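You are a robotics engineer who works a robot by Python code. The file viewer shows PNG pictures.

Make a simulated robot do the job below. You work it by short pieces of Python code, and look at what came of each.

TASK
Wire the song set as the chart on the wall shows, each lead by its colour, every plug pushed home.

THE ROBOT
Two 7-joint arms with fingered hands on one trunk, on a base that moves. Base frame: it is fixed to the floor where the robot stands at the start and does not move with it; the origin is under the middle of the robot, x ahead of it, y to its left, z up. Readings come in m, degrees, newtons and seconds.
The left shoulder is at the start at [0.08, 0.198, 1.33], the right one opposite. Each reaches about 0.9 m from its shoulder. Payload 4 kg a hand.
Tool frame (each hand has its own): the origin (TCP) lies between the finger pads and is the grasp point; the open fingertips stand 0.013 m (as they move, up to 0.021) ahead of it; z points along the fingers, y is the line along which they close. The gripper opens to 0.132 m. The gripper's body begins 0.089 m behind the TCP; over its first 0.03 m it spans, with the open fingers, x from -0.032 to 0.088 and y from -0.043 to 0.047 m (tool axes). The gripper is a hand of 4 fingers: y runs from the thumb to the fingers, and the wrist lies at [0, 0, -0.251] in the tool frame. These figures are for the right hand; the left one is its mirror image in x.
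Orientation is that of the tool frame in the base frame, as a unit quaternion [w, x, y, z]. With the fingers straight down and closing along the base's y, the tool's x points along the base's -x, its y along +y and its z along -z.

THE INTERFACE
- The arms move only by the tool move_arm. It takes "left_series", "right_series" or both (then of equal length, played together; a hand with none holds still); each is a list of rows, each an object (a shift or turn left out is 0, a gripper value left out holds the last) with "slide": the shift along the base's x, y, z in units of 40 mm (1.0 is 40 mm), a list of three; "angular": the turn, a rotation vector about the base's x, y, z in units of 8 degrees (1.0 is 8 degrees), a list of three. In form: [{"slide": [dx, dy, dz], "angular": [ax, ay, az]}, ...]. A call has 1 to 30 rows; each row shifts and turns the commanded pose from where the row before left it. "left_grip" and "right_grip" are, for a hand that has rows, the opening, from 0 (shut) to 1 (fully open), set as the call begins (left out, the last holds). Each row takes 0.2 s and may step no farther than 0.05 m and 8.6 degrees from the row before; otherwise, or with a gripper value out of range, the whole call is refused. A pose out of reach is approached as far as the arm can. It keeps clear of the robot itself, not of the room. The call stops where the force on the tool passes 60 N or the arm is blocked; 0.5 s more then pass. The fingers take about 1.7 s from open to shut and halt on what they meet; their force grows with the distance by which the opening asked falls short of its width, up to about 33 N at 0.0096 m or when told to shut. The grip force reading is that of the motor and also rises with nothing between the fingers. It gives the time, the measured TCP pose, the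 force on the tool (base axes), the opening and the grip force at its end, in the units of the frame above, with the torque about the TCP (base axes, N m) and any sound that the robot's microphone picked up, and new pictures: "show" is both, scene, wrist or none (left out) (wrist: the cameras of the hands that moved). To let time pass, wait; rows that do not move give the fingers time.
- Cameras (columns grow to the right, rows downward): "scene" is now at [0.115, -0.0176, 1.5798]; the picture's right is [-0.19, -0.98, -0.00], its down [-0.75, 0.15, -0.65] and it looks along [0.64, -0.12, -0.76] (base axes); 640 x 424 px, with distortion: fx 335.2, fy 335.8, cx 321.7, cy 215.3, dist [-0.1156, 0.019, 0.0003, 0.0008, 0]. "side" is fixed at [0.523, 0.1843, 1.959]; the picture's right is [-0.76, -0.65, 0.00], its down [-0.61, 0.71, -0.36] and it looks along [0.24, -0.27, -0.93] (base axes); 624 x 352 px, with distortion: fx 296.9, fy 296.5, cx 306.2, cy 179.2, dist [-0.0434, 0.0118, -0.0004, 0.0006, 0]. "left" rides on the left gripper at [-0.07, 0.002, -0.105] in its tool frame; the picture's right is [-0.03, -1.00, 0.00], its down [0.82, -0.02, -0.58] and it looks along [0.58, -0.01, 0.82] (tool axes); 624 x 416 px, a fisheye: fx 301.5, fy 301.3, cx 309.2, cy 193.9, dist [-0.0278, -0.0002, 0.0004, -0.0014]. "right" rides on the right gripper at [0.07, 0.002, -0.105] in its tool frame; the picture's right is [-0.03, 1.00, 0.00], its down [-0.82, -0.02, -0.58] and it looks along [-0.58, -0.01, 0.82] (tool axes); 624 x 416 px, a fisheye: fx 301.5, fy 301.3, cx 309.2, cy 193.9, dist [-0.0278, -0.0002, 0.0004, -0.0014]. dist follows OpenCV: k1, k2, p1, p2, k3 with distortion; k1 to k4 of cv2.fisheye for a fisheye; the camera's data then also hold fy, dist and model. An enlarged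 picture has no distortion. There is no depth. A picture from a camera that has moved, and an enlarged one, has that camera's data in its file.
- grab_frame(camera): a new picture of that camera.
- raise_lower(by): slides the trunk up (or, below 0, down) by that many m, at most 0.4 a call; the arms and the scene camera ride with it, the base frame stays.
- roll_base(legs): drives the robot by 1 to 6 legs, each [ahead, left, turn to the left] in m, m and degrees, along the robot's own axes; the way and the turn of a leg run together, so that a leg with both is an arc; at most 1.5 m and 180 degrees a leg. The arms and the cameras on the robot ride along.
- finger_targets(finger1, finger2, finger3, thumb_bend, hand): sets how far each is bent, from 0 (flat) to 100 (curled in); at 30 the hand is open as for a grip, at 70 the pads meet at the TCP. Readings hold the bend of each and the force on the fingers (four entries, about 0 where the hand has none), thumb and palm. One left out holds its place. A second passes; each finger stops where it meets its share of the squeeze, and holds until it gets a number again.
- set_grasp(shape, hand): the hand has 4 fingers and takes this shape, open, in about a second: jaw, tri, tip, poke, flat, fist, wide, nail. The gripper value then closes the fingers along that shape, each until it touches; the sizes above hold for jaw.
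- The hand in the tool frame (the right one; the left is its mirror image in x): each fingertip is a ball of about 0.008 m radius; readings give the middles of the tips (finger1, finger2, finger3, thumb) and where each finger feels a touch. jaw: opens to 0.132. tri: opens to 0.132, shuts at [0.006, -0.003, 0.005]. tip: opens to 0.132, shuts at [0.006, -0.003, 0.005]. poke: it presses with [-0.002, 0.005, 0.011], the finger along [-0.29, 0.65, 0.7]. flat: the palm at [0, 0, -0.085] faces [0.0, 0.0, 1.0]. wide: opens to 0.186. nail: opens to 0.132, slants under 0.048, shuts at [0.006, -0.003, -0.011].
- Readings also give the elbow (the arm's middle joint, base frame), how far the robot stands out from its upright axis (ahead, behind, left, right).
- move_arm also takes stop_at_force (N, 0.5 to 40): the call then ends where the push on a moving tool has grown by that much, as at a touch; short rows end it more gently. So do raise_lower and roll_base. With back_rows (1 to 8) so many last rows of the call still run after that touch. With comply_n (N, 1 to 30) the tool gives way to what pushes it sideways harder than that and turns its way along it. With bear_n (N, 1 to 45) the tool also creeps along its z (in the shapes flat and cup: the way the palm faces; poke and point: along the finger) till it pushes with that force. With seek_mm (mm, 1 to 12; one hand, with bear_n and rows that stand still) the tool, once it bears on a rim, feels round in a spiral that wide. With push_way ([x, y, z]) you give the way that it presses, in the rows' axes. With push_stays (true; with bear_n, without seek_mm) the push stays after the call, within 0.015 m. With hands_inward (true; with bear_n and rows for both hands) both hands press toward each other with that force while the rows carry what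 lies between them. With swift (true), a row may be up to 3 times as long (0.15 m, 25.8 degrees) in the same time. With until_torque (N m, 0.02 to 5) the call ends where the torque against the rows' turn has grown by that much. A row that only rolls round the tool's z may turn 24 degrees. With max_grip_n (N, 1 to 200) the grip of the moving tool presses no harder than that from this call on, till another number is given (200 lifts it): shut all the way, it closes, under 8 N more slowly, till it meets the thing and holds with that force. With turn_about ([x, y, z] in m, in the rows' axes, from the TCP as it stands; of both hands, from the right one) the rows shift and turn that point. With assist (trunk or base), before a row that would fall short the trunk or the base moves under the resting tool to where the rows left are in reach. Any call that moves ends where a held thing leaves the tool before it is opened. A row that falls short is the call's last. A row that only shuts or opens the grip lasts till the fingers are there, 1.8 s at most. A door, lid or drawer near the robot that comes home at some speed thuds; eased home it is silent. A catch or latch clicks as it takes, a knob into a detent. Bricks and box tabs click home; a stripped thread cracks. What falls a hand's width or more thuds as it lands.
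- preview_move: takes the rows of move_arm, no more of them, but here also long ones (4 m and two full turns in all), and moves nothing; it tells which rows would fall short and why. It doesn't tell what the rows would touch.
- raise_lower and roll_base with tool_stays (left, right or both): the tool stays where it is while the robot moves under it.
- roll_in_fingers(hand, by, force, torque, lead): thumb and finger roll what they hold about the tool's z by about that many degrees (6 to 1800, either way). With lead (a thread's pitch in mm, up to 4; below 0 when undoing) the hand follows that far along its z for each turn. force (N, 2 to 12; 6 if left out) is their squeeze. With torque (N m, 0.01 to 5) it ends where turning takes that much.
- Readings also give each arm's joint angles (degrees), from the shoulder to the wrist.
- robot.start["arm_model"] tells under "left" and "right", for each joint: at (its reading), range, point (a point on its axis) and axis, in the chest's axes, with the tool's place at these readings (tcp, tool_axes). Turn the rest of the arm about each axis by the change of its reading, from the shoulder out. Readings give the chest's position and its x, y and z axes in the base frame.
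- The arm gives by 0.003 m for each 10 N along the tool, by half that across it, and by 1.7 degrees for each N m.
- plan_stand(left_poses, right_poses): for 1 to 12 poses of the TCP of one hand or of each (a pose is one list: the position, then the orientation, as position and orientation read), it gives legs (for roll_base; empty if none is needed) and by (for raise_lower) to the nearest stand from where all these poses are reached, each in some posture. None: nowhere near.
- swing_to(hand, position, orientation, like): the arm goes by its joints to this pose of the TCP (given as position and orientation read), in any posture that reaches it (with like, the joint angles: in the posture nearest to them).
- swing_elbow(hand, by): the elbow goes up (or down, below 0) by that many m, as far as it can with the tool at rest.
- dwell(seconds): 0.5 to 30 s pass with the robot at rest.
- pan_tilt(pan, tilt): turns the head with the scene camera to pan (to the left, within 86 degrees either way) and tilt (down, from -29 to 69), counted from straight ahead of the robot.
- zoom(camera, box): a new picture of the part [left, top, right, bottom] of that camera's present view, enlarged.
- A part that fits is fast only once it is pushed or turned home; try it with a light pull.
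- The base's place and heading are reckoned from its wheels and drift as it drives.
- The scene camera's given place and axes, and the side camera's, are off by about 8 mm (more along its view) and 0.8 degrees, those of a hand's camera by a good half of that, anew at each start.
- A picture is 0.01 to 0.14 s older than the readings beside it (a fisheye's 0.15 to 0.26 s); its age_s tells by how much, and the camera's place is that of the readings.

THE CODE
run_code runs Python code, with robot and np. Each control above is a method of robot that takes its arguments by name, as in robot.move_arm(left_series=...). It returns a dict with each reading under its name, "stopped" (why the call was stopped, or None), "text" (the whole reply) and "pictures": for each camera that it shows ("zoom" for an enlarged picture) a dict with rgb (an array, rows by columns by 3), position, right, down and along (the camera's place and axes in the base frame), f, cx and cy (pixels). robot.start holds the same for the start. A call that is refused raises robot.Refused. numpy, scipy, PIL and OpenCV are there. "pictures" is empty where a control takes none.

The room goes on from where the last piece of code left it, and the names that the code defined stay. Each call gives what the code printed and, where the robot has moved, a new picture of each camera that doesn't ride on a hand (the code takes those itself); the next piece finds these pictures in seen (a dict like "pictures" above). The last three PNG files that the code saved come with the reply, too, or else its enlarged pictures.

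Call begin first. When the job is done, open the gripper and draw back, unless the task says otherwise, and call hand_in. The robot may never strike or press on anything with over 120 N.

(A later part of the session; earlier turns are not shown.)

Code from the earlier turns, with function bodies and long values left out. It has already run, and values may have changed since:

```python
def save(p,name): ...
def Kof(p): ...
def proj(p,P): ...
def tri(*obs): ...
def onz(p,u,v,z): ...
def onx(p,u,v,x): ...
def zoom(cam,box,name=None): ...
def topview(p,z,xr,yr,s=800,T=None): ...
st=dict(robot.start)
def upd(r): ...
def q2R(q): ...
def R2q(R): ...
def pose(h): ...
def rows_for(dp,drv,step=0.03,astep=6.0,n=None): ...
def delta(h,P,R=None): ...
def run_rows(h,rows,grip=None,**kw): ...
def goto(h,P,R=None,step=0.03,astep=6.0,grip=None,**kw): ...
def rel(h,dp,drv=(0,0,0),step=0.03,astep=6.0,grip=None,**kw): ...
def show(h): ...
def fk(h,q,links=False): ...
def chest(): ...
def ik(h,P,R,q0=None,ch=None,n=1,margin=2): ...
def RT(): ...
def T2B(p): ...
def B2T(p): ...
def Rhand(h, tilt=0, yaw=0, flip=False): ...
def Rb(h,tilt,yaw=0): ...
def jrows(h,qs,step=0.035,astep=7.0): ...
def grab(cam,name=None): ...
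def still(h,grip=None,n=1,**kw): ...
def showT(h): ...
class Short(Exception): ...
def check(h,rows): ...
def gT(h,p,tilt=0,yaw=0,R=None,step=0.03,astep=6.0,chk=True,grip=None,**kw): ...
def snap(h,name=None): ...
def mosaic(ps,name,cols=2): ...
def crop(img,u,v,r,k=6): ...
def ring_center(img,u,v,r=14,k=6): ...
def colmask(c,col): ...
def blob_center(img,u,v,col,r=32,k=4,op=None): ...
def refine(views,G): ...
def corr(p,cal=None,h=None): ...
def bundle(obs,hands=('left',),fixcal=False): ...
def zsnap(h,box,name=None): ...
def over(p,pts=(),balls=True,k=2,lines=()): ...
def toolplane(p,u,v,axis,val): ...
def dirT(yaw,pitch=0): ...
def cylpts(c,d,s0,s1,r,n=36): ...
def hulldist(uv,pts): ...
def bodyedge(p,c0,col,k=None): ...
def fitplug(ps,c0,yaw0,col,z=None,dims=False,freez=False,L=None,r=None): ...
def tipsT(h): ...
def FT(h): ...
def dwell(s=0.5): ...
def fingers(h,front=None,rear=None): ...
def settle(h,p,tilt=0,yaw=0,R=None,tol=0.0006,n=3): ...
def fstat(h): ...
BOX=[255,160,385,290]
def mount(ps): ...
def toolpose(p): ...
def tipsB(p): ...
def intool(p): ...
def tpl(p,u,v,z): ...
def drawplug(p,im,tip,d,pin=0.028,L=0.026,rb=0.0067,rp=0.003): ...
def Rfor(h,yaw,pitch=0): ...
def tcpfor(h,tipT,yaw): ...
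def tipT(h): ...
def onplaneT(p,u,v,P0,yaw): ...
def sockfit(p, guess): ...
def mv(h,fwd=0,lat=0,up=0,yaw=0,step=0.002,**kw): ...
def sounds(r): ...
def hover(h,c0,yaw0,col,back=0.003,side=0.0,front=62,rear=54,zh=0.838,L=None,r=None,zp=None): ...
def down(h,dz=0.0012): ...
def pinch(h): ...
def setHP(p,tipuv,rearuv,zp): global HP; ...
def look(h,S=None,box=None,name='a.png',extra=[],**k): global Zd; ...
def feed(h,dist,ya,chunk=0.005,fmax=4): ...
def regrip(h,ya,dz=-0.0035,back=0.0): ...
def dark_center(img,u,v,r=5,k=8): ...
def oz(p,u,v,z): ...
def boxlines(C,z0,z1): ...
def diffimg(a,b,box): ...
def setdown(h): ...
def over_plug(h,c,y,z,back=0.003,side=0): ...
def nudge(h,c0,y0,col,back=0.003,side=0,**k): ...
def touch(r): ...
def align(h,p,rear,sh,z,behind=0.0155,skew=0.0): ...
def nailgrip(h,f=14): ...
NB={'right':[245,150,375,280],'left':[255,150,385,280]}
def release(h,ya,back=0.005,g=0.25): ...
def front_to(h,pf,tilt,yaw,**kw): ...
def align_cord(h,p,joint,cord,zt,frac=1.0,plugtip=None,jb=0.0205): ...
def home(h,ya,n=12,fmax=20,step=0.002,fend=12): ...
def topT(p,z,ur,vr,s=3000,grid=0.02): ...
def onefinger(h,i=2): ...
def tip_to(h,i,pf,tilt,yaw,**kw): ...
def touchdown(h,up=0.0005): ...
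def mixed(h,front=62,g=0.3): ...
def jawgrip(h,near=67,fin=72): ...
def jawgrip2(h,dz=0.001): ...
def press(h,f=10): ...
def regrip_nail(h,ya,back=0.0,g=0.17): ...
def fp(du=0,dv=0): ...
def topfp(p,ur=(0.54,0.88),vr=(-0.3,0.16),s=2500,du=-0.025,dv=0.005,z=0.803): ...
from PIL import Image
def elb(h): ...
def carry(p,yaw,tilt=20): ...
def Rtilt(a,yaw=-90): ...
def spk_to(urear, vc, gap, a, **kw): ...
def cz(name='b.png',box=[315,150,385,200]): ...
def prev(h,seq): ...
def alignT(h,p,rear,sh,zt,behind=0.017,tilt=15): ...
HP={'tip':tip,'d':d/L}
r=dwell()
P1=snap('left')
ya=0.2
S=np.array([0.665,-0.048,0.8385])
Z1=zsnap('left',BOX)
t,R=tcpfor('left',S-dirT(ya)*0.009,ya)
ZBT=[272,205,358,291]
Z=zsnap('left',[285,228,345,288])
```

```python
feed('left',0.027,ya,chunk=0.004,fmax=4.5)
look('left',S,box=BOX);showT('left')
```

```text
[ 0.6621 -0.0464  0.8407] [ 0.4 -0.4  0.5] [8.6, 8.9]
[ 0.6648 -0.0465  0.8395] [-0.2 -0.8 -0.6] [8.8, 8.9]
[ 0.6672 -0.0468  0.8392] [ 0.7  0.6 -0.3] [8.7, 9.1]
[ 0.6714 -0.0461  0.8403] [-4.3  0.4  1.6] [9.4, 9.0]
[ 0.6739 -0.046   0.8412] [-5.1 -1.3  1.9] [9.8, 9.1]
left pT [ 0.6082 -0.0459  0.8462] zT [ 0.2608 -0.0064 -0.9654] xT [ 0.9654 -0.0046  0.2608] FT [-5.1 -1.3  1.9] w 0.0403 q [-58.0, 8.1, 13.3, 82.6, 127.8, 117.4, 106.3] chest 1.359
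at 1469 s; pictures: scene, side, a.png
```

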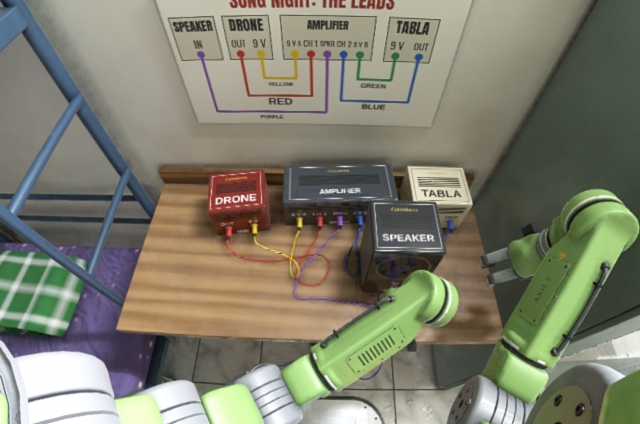

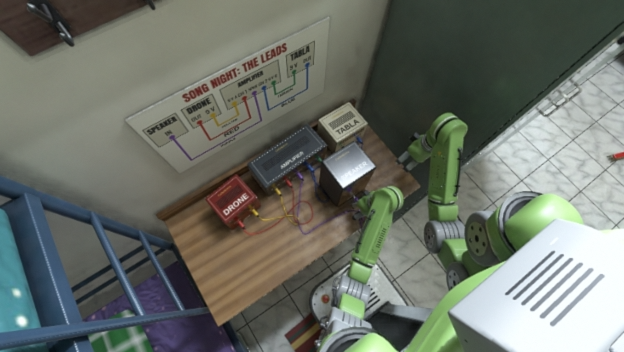

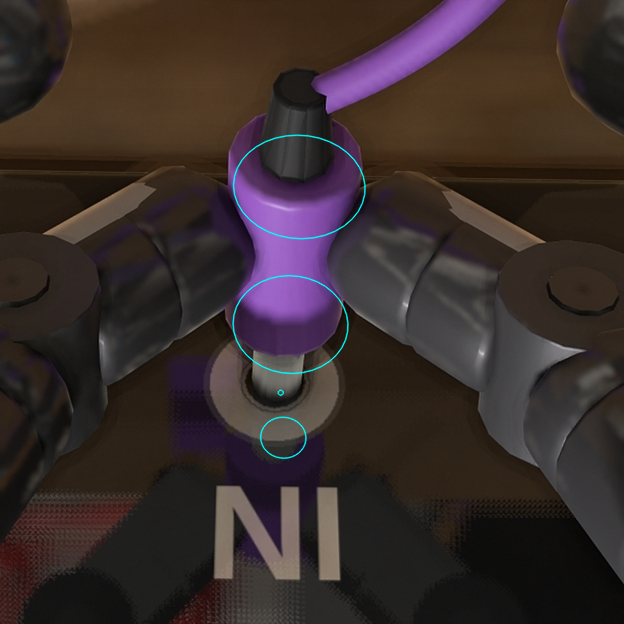

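```python
for i in range(3):
    mv('left',0.002,0,0,ya,step=0.001,stop_at_force=4);r=dwell();sounds(r);f=FT('left');print(tipT('left'),f,st['left_finger forces'][1:3])
    if f[0]<-6.8: break
look('left',S,box=BOX);showT('left')
```

```text
[ 0.6752 -0.0468  0.8414] [-4.6 -0.5  0.8] [9.7, 9.1]
[ 0.6776 -0.0455  0.8416] [-4.6 -0.5  0.5] [9.5, 9.0]
STOPPED: stopped in row 2 (left hand): the force on the tool changed by as much as was asked; the commanded pose now lies on the row's line, as far along as the tool got
[ 0.6776 -0.0462  0.8413] [-4.7 -0.4  1. ] [10.1, 9.4]
left pT [ 0.6119 -0.0462  0.846 ] zT [ 0.2646 -0.0059 -0.9643] xT [ 0.9643 -0.0046  0.2646] FT [-4.7 -0.4  1. ] w 0.0403 q [-57.5, 8.6, 13.2, 82.1, 128.0, 117.1, 106.1] chest 1.359
at 1474 s; pictures: scene, side, a.png
```

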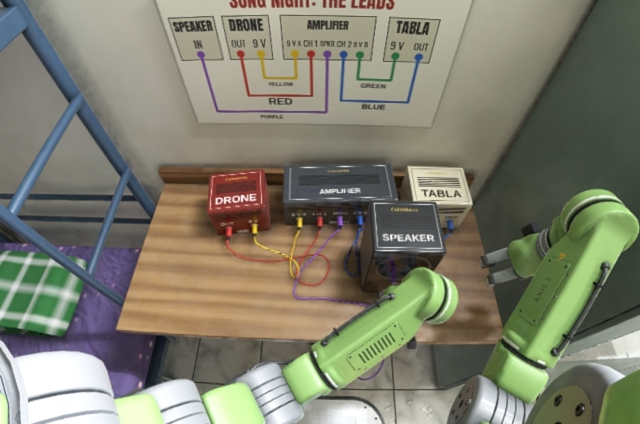

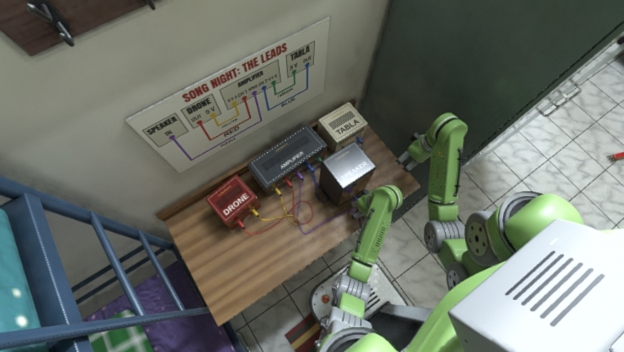

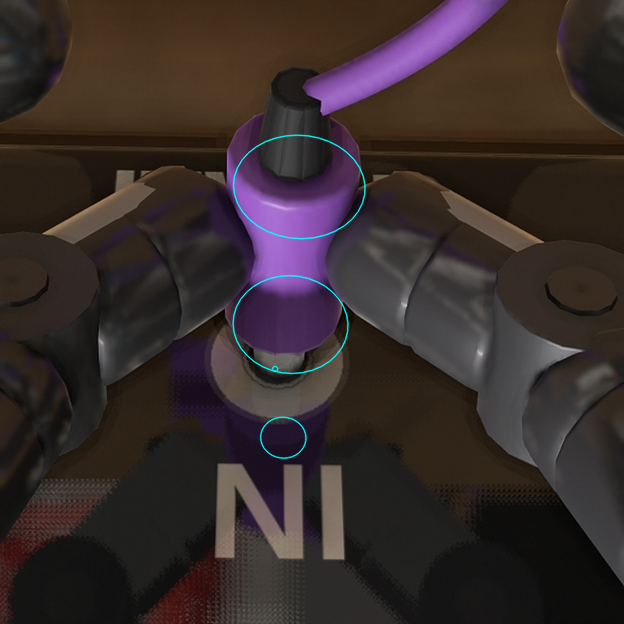

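```python
P0,R0=pose('left')
mv('left',-0.0015,0,0,ya);fingers('left',front=63);still('left',0.2,n=4);dwell()
Zo=zsnap('left',BOX)
dp=R0@np.array([0,0,0.0209])-T2B(dirT(ya))*0.0005
r=rel('left',dp,step=0.003,stop_at_force=4);dwell();print(r['stopped'],FT('left'),B2T(pose('left')[0]-P0))
Zn=zsnap('left',NB['left']);print(st['left_fingertips'])
mosaic([Zo,Zn],'a.png',2)
```

```text
None [0.7 0.3 1.2] [ 0.005   0.0003 -0.0216]
[[-0.018, 0.0215, -0.0113], [0.0181, 0.0204, -0.011], [0.0181, -0.0211, -0.0113], [-0.0181, -0.0214, -0.0107]]
at 1480 s; pictures: scene, side, a.png
```

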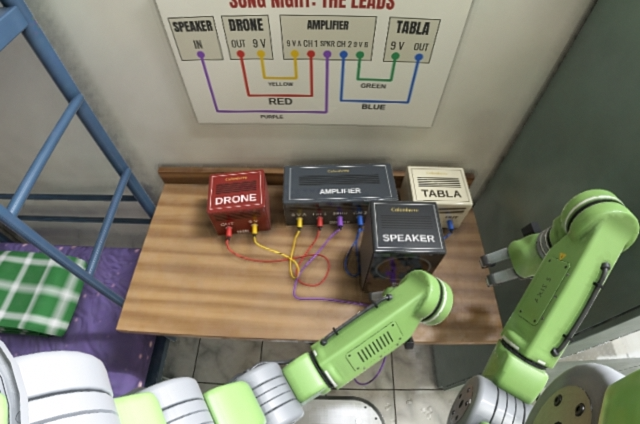

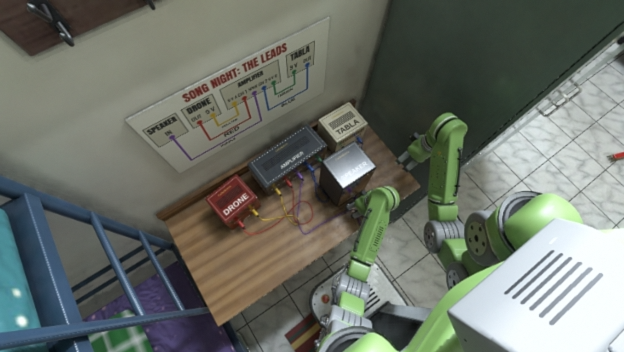

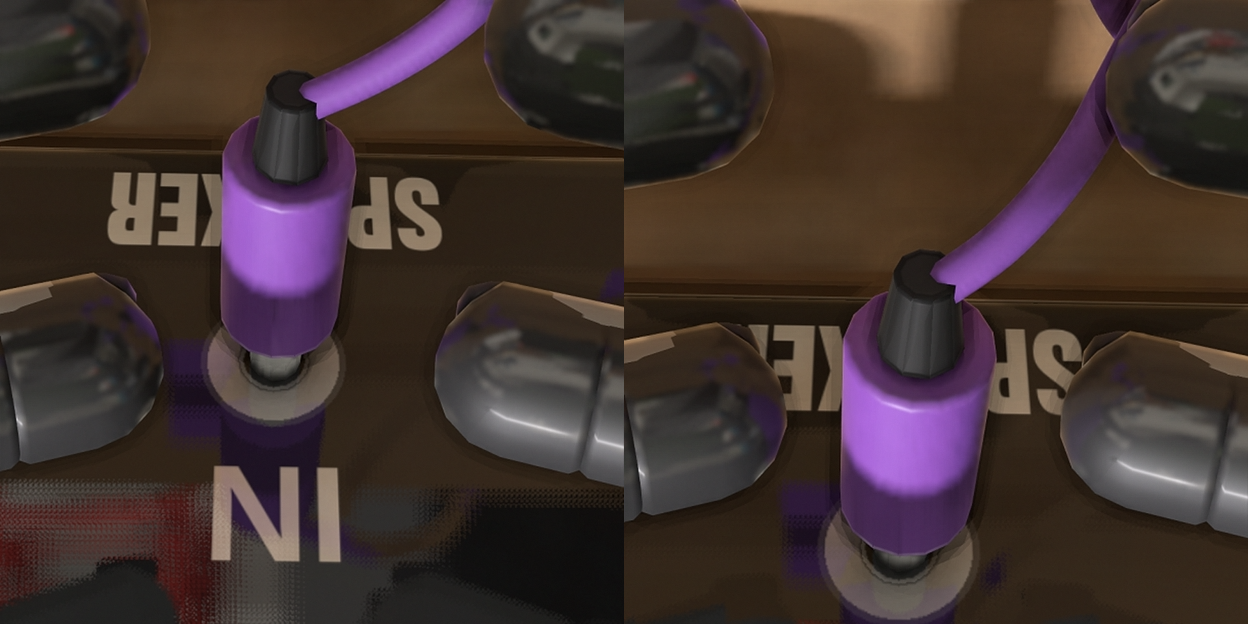

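```python
mv('left',0,-0.0006,0,ya,step=0.001)
r=still('left',0.0,n=5,max_grip_n=200);r=dwell();touch(r);fstat('left')
HP['tip']=HP['tip']-np.array([0,0,0.0209])
Sa=zoom('side',[310,130,390,210]);Za=zsnap('left',NB['left'])
sn=home('left',ya,n=6,fmax=16,step=0.002,fend=12);print(sn)
Sb=zoom('side',[310,130,390,210]);Zc=zsnap('left',NB['left'])
mosaic([Za,Zc],'a.png',2);mosaic([Sa,Sb],'b.png',2)
```

```text
['left_touch: [-, [0.0173, 0.0077, -0.0122], [0.0198, -0.0061, -0.0131], -]']
bend [76.0, 73.0, 74.0, 63.0] ff [0.0, 26.0, 27.3, 0.0, 0.0, 0.0] gf 33.0 tips [[-0.0186, 0.0034, -0.0102], [0.0185, 0.0131, -0.0116], [0.0173, -0.0109, -0.0124], [-0.0181, -0.0062, -0.009]] F [ 3.5  2.5 -2.1]
0.2 [-1.8  1.4 -3.6] [25.8, 27.8] []
-0.0 [-6.5  3.2 -1.6] [26.0, 28.3] []
0.4 [-10.9   1.4  -2.8] [27.3, 27.9] []
4.6 [-8.5  0.6 -1.6] [27.8, 27.8] []
4.9 [-10.4  -0.6  -2.9] [28.4, 27.0] []
5.8 [-13.1   0.4  -1.9] [28.1, 27.8] []
False
at 1491 s; pictures: scene, side, a.png, b.png
```

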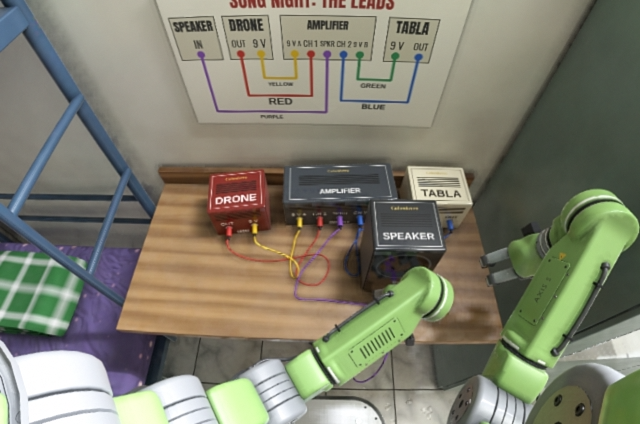

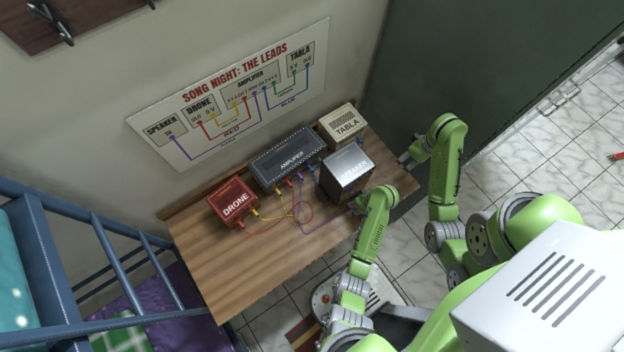

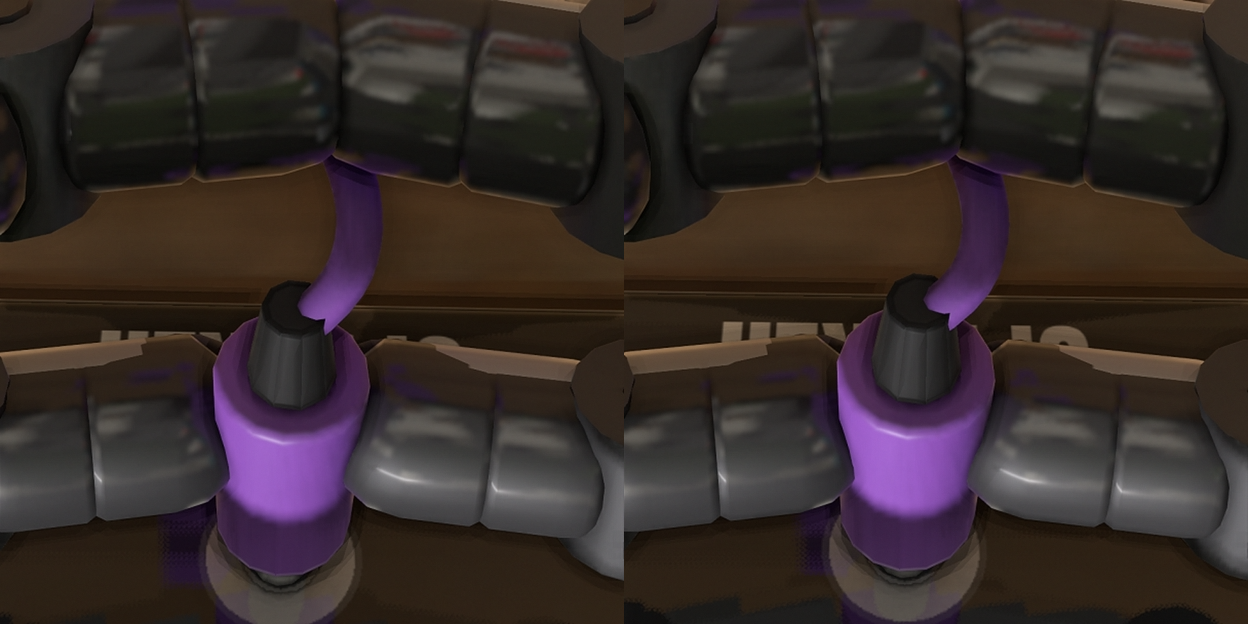

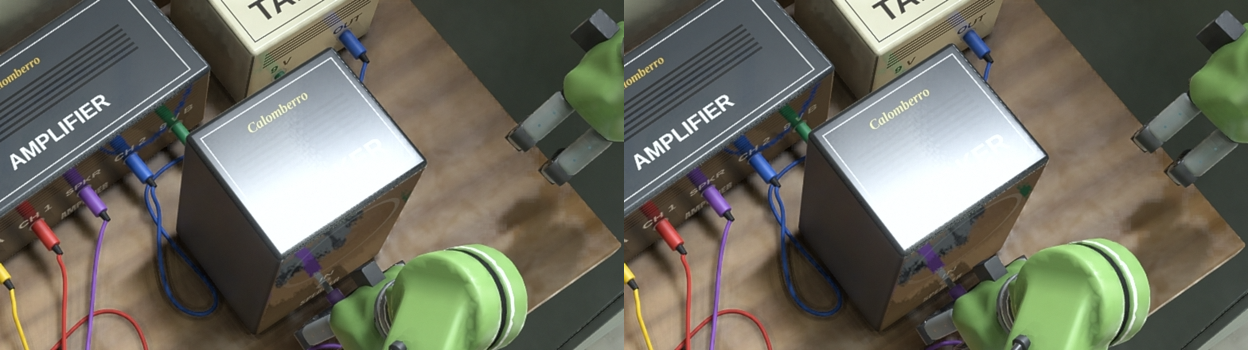

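```python
mv('left',-0.005,0,0,ya,step=0.001);dwell();print(FT('left'))
upd(robot.set_grasp(shape='jaw',hand='right'));still('right',0.3,n=5)
try:
    gT('right',[0.66,-0.24,1.07],15,35,step=0.02,astep=6,stop_at_force=6);print(elb('right'),FT('left'))
    gT('right',[0.735,-0.065,1.07],20,75,step=0.015,astep=5,stop_at_force=6);showT('right');print(elb('right'),elb('left'),FT('left'))
except Exception as e: print('ERR',repr(e)[:900])
dwell();print(tipsT('right'))
```

```text
[-4.5  0.9 -2.4]
[ 0.3814 -0.1245  1.1727] [-5.3  0.6 -2.9]
right pT [ 0.7342 -0.0662  1.0674] zT [ 0.0792  0.3328 -0.9397] xT [-0.244  -0.9075 -0.3419] FT [0.6 0.1 0. ] w 0.0387 q [9.5, -16.9, 86.8, 50.9, 130.4, 161.7, -56.0] chest 1.364
[ 0.4383 -0.1004  1.1785] [0.3883 0.2086 1.0535] [-5.   0.8 -1.8]
[[ 0.7037 -0.0739  1.0568]
 [ 0.7133 -0.0405  1.0678]
 [ 0.7646 -0.0545  1.0693]
 [ 0.7569 -0.0879  1.0563]]
at 1510 s; pictures: scene, side
```

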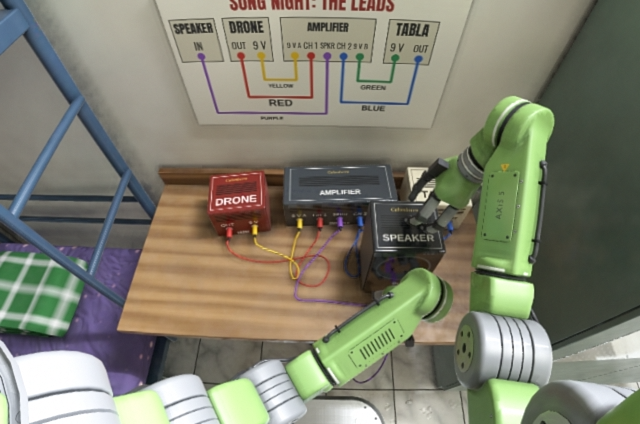

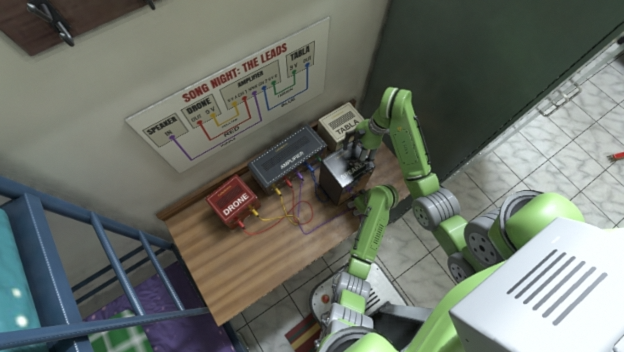

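```python
gT('right',[0.733,-0.04,1.05],15,75,step=0.008,astep=3,stop_at_force=5);dwell()
press('right',14);print(FT('left'));fstat('right');print(tipsT('right'))
```

```text
STOPPED: stopped in row 6 (right hand): the force on the tool changed by as much as was asked; the commanded pose now lies on the row's line, as far along as the tool got
press [-0.6  1.6 16.9] [1.0302 1.0375 1.0395 1.0305]
[-1.2 -0.8  0.3]
bend [58.0, 58.0, 58.0, 58.0] ff [15.7, 0.1, 0.0, 0.1, 1.8, 0.0] gf 0.0 tips [[0.0176, 0.0273, 0.0048], [-0.0183, 0.0268, 0.0067], [-0.0187, -0.0264, 0.0047], [0.0186, -0.0279, 0.0041]] F [-0.6  1.6 16.9]
[[ 0.7051 -0.0459  1.0302]
 [ 0.7146 -0.012   1.0375]
 [ 0.766  -0.0259  1.0395]
 [ 0.7581 -0.0613  1.0305]]
at 1519 s; pictures: scene, side
```

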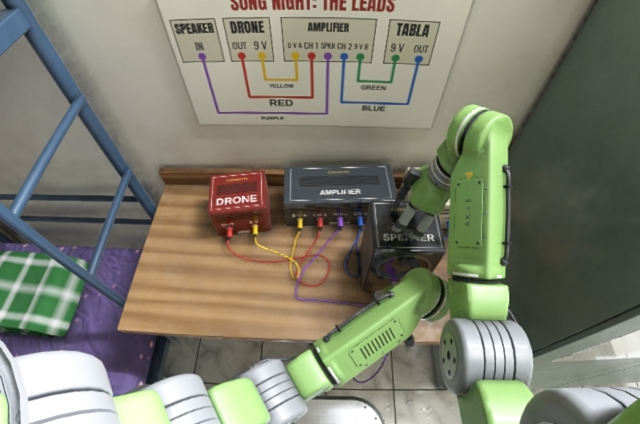

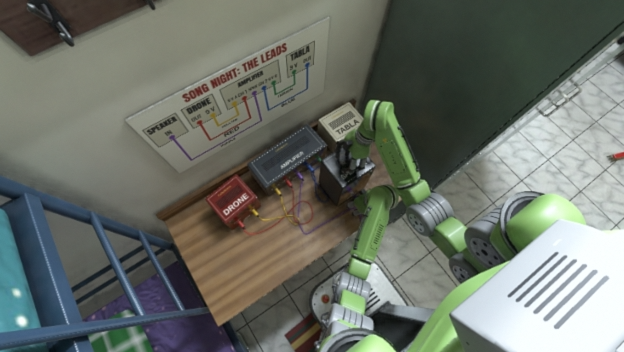

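```python
Sa=zoom('side',[310,130,390,210])
sn=home('left',ya,n=12,fmax=19,step=0.002,fend=13);print(sn,FT('right'))
Sb=zoom('side',[310,130,390,210]);Zc=zsnap('left',NB['left'])
save(Zc,'a.png');mosaic([Sa,Sb],'b.png',2)
```

```text
0.3 [-5.9 -0.5  0.3] [28.6, 27.1] []
0.5 [-8.5 -0.5 -0.6] [28.2, 27.7] []
0.6 [-11.7  -0.7   0. ] [28.3, 27.7] []
3.3 [-10.7   0.6   0.4] [28.4, 28.0] []
6.7 [-10.3  -0.3  -0.2] [28.3, 28.2] []
7.4 [-9.5 -0.1  0.4] [28.5, 27.9] []
10.5 [-9.4 -0.4  0.2] [28.6, 27.9] ['heard: snap']
10.8 [-12.4  -0.7   0.5] [29.0, 28.2] []
11.0 [-13.    0.2   0.4] [29.6, 28.8] []
11.8 [-19.3  -0.5  -0.4] [30.2, 29.3] []
True [ 4.4  0.6 13.4]
at 1532 s; pictures: scene, side, a.png, b.png
```

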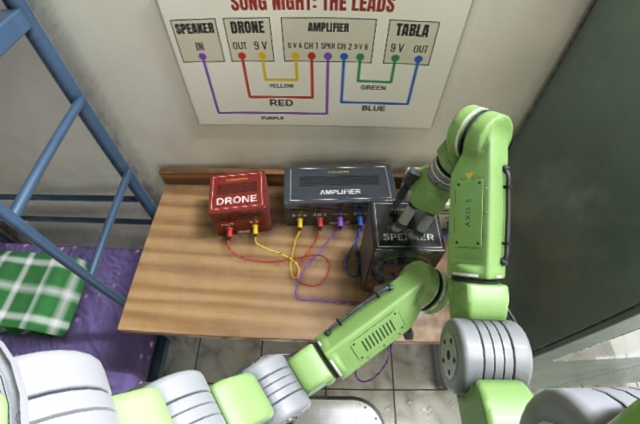

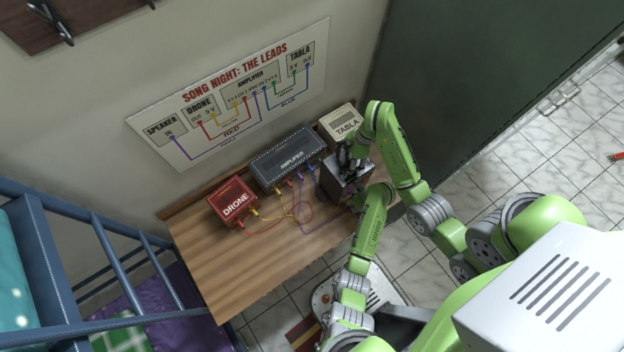

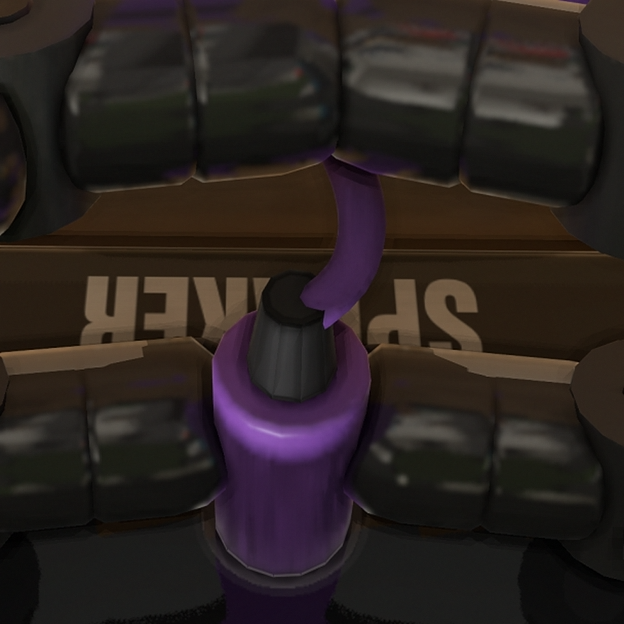

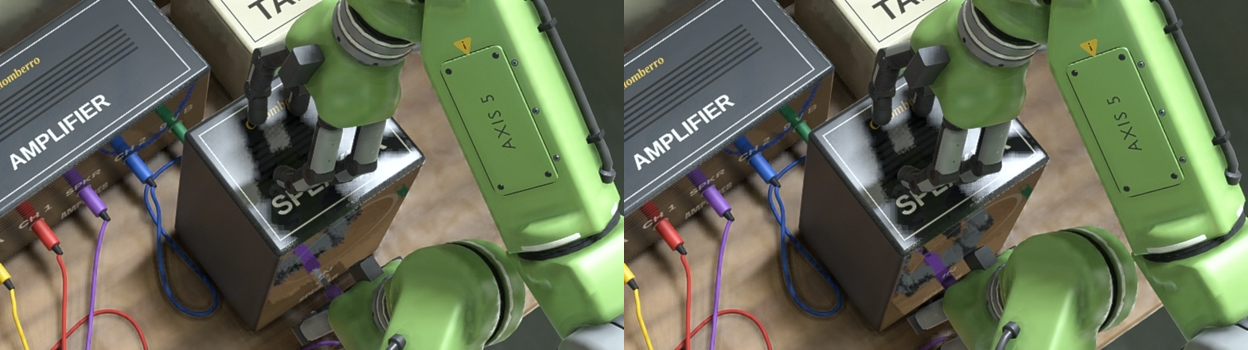

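```python
for i in range(7):
    mv('left',-0.002,0,0,ya,step=0.001);dwell();print(FT('left'))
    if FT('left')[0]>-3: break
rel('right',[0,0,0.05],step=0.005);dwell();print(FT('right'),FT('left'))
gT('right',[0.66,-0.24,1.09],15,35,step=0.02,astep=5,stop_at_force=6)
r=still('left',0.3,n=5);sounds(r);r=dwell();touch(r);print(FT('left'))
Z=zsnap('left',[230,150,400,320]);save(Z,'a.png')
```

```text
[-15.1  -0.4   0. ]
[-13.6  -0.6  -0.4]
[-8.3 -0.2 -0.9]
[-4.7 -0.2 -0.5]
[-0.7  1.  -0.5]
[ 0.8  0.3 -0.3] [-1.1  1.6  0.3]
Traceback (most recent call last):
  File "code184", line 5, in <module>
    gT('right',[0.66,-0.24,1.09],15,35,step=0.02,astep=5,stop_at_force=6)
    ~~^^^^^^^^^^^^^^^^^^^^^^^^^^^^^^^^^^^^^^^^^^^^^^^^^^^^^^^^^^^^^^^^^^^
  File "code14", line 12, in gT
    if chk: check(h,rows)
            ~~~~~^^^^^^^^
  File "code14", line 8, in check
    if 'every row is in reach' not in t: raise Short(t)
                                         ^^^^^^^^^^^^^^
Short: right hand would fall short: row 4, 6, 11 (row 4: joint 3, 6 at its end (1 is at the shoulder); short by 0.011 m and 2.0 degrees; the last pose is in reach with the trunk moved by 0.05 m; with assist the robot looks for a place from which the rows are in reach)
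right fingertips at the last pose, as now bent (base frame): [[0.55, -0.381, 1.08], [0.583, -0.37, 1.088], [0.601, -0.421, 1.09], [0.568, -0.434, 1.08]]
at 1540 s; pictures: scene, side
```

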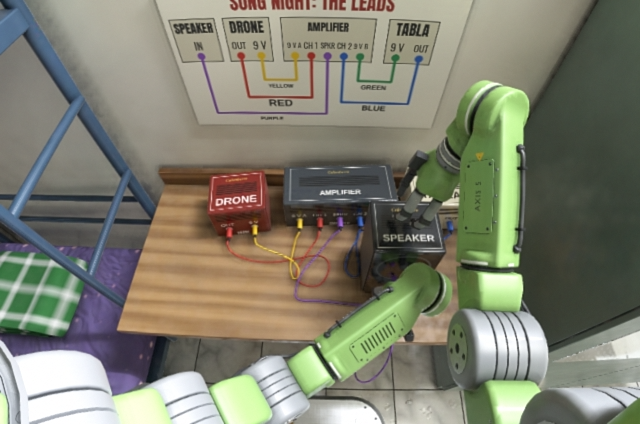

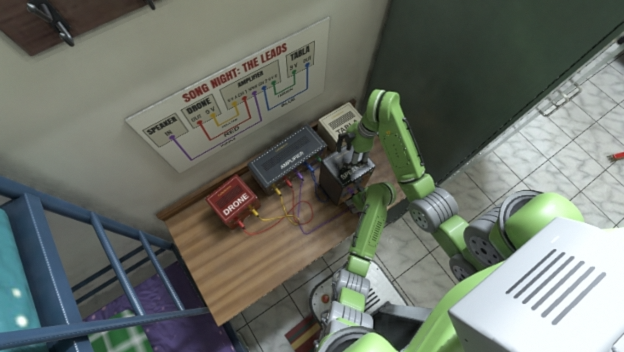

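```python
r=still('left',0.3,n=5);sounds(r);r=dwell();touch(r);print(FT('left'))
Z=zsnap('left',[230,150,400,320]);save(Z,'a.png')
showT('right')
try:
    gT('right',[0.73,-0.10,1.07],22,70,step=0.015,astep=5,stop_at_force=6)
    gT('right',[0.66,-0.23,1.06],20,35,step=0.02,astep=5,stop_at_force=6)
except Exception as e: print('ERR',repr(e)[:900])
showT('right')
```

```text
[]
[-0.3  0.2  0.2]
right pT [ 0.7355 -0.0392  1.0827] zT [ 0.0684  0.2483 -0.9663] xT [-0.2471 -0.9341 -0.2575] FT [ 0.7  0.9 -0.4] w 0.0387 q [2.7, -17.1, 91.7, 47.7, 123.0, 163.3, -53.4] chest 1.363
right pT [ 0.6577 -0.2321  1.0584] zT [ 0.2787  0.2002 -0.9393] xT [-0.7745 -0.5315 -0.3431] FT [-0.5  0.5  0.2] w 0.0387 q [36.4, -31.0, 83.7, 73.1, 128.6, 162.6, -42.9] chest 1.364
at 1553 s; pictures: scene, side, a.png
```

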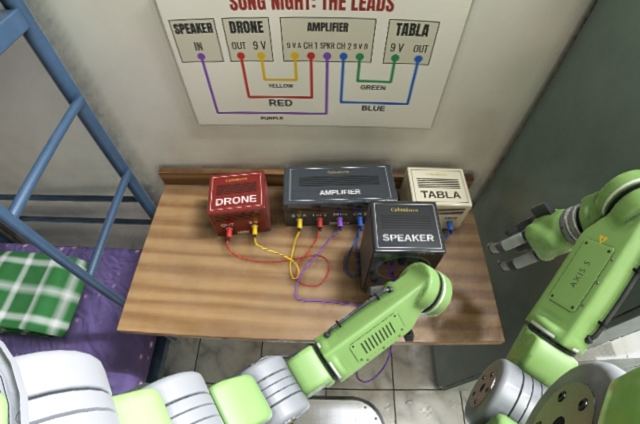

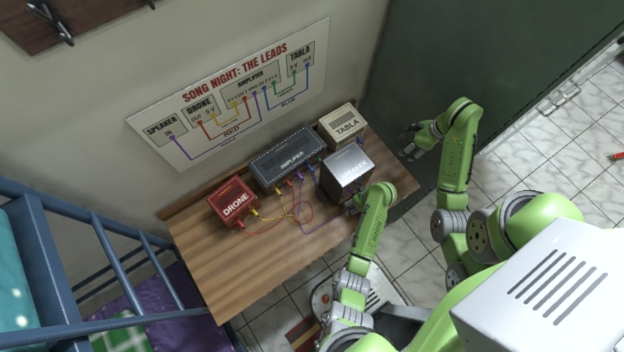

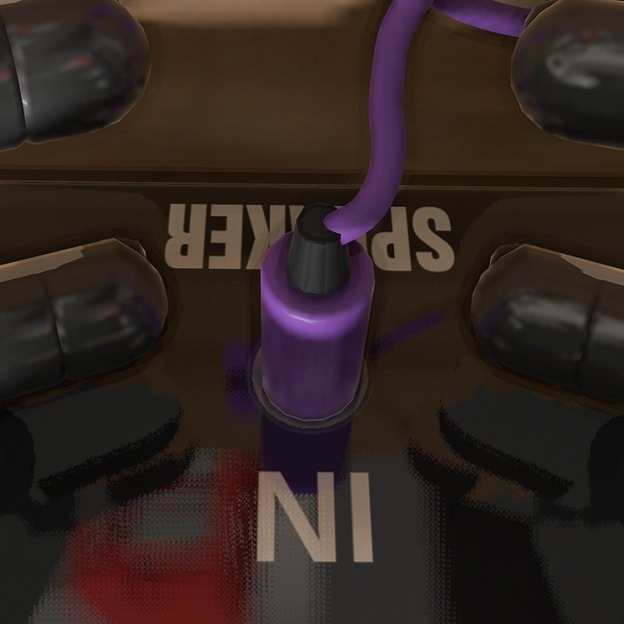

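```python
r=mv('left',-0.012,0,0.035,0,step=0.005,stop_at_force=4);print(r['stopped'])
r=mv('left',-0.02,0,0.05,0,step=0.01,stop_at_force=4);print(r['stopped'],FT('left'))
gT('left',[0.60,0.10,0.96],15,0,step=0.02,stop_at_force=6)
gT('left',[0.60,0.33,1.02],15,0,step=0.025,grip=0.9)
dwell()
z1=zoom('scene',[190,150,510,390],'b.png');z2=zoom('side',[200,90,420,260],'c.png')
```

```text
None
None [-0.4  0.1  0.1]
at 1567 s; pictures: scene, side, b.png, c.png
```

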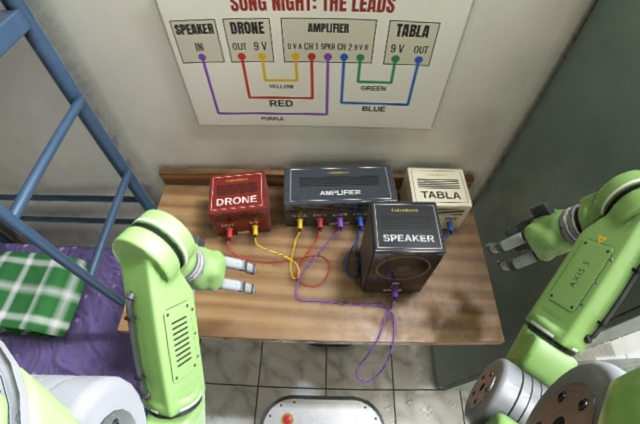

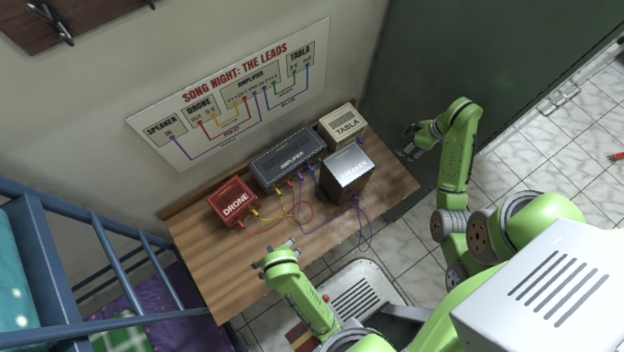

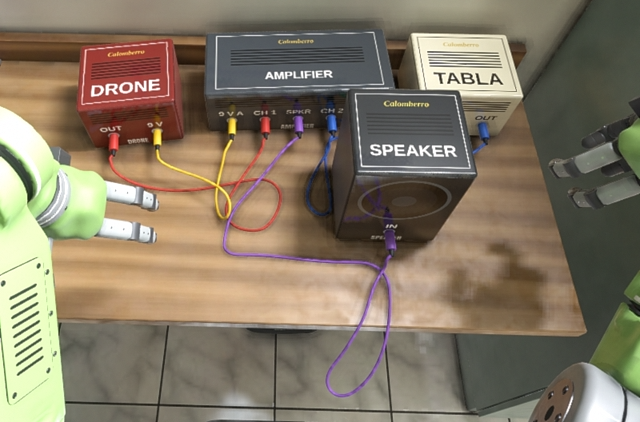

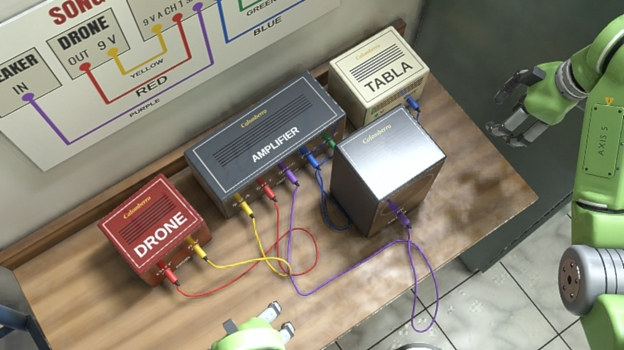

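```python
try:
    gT('left',[0.74,0.27,1.0],5,-45,step=0.025,astep=6,grip=1.0,stop_at_force=6)
    gT('left',[0.835,0.135,0.985],0,-87,step=0.02,astep=6,stop_at_force=6);dwell();showT('left')
except Exception as e: print('ERR',repr(e)[:900])
P1=snap('left');Image.fromarray(over(P1,k=2,balls=False)).save('c.png')
Z=zsnap('left',[270,90,420,240]);im=np.clip(np.asarray(Z['rgb']).astype(float)*1.3,0,255).astype(np.uint8);Image.fromarray(im).save('b.png')
```

```text
left pT [0.8348 0.1368 0.9846] zT [-0.0044  0.0007 -1.    ] xT [ 0.0564 -0.9984 -0.001 ] FT [ 0.   0.7 -0.3] w 0.1319 q [-18.8, 25.4, 43.2, 38.0, 129.3, 135.6, -28.4] chest 1.365
at 1581 s; pictures: scene, side, c.png, b.png
```

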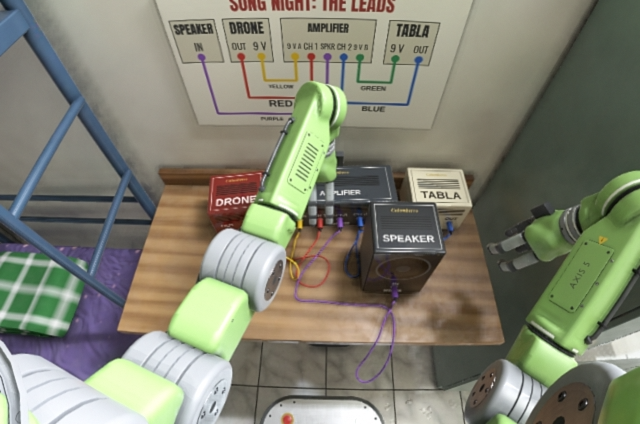

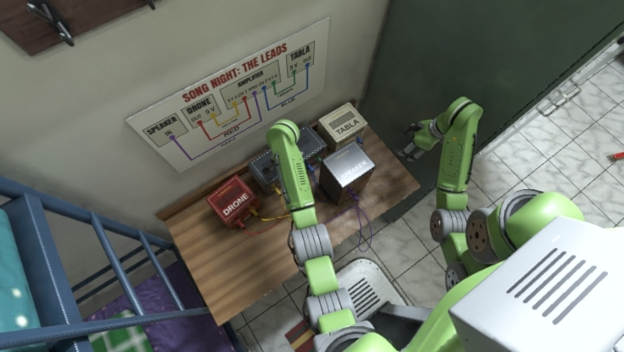

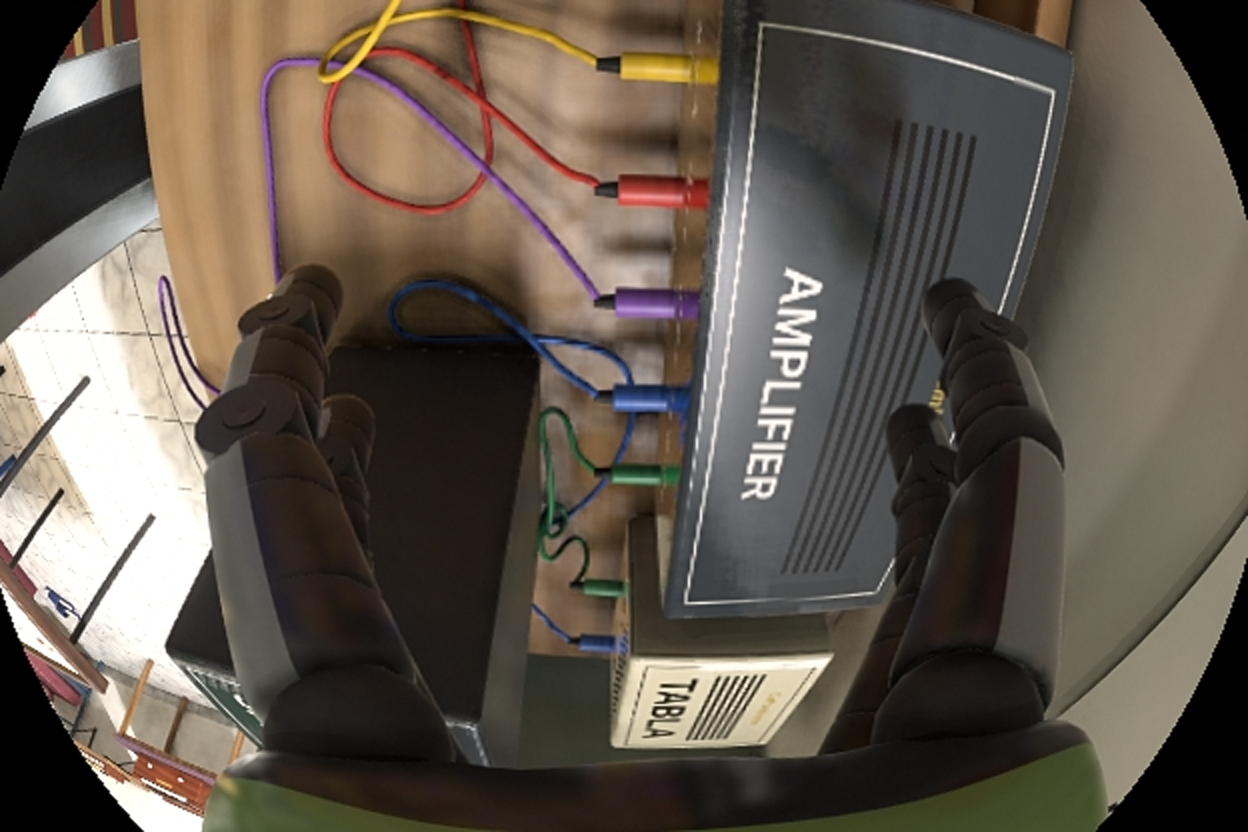

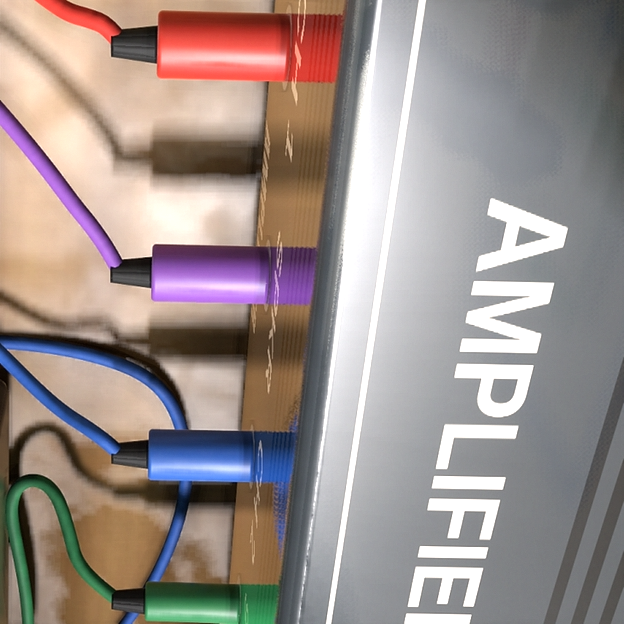

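```python
Za=zsnap('left',[290,5,370,85]);Zb_=zsnap('left',[270,260,350,340]);Zg=zsnap('left',[245,190,345,290])
try:
    gT('left',[0.825,0.30,0.99],0,-82,step=0.02,astep=6,stop_at_force=6);dwell();showT('left')
except Exception as e: print('ERR',repr(e)[:900])
Zd_=zsnap('left',[250,10,410,170])
mosaic([Za,Zb_,Zg,Zd_],'a.png',2)
```

```text
left pT [0.8228 0.2978 0.9919] zT [ 0.0072  0.     -1.    ] xT [ 0.1354 -0.9908  0.001 ] FT [-0.7 -0.5 -0.1] w 0.1319 q [-1.7, 10.9, 57.4, 42.0, 124.8, 141.7, -45.3] chest 1.365
at 1588 s; pictures: scene, side, a.png
```

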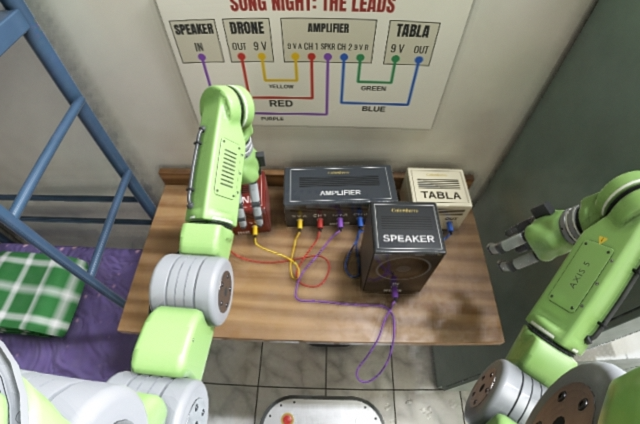

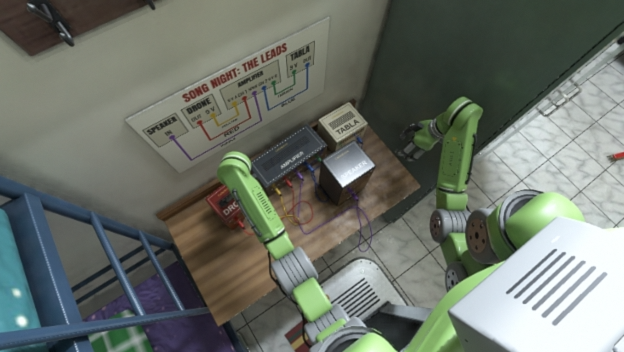

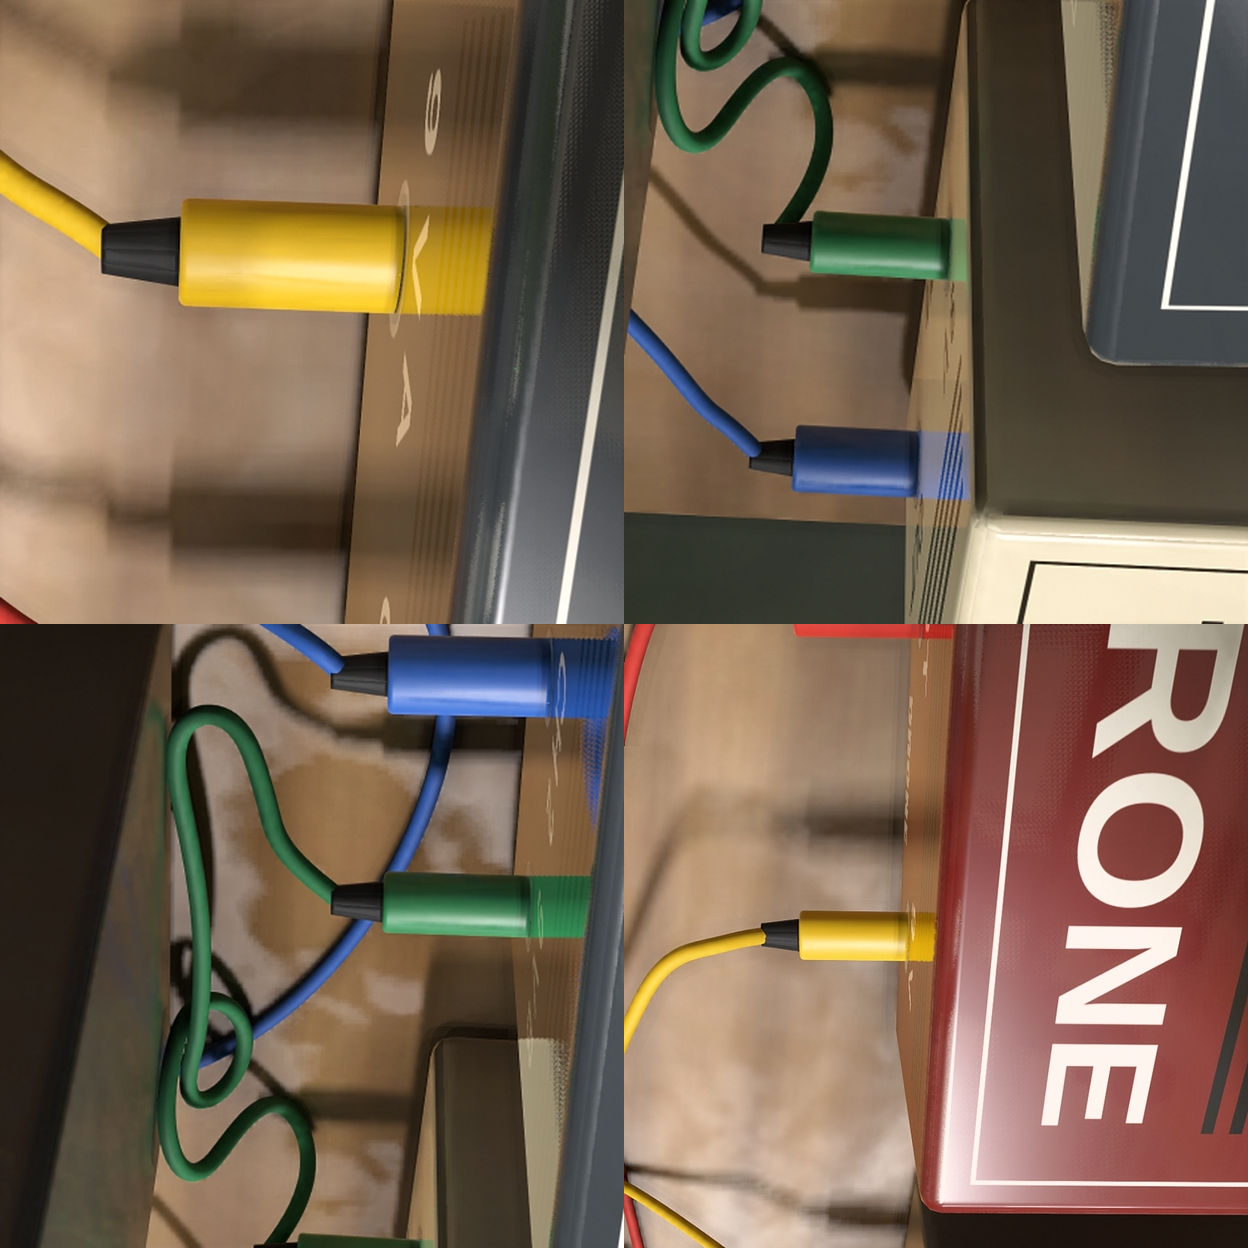

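```python
Za=zsnap('left',[285,60,355,120]);Zr=zsnap('left',[280,0,350,50])
P1=snap('left')
mosaic([Za,Zr],'a.png',2)
```

```text
at 1588 s; pictures: a.png
```

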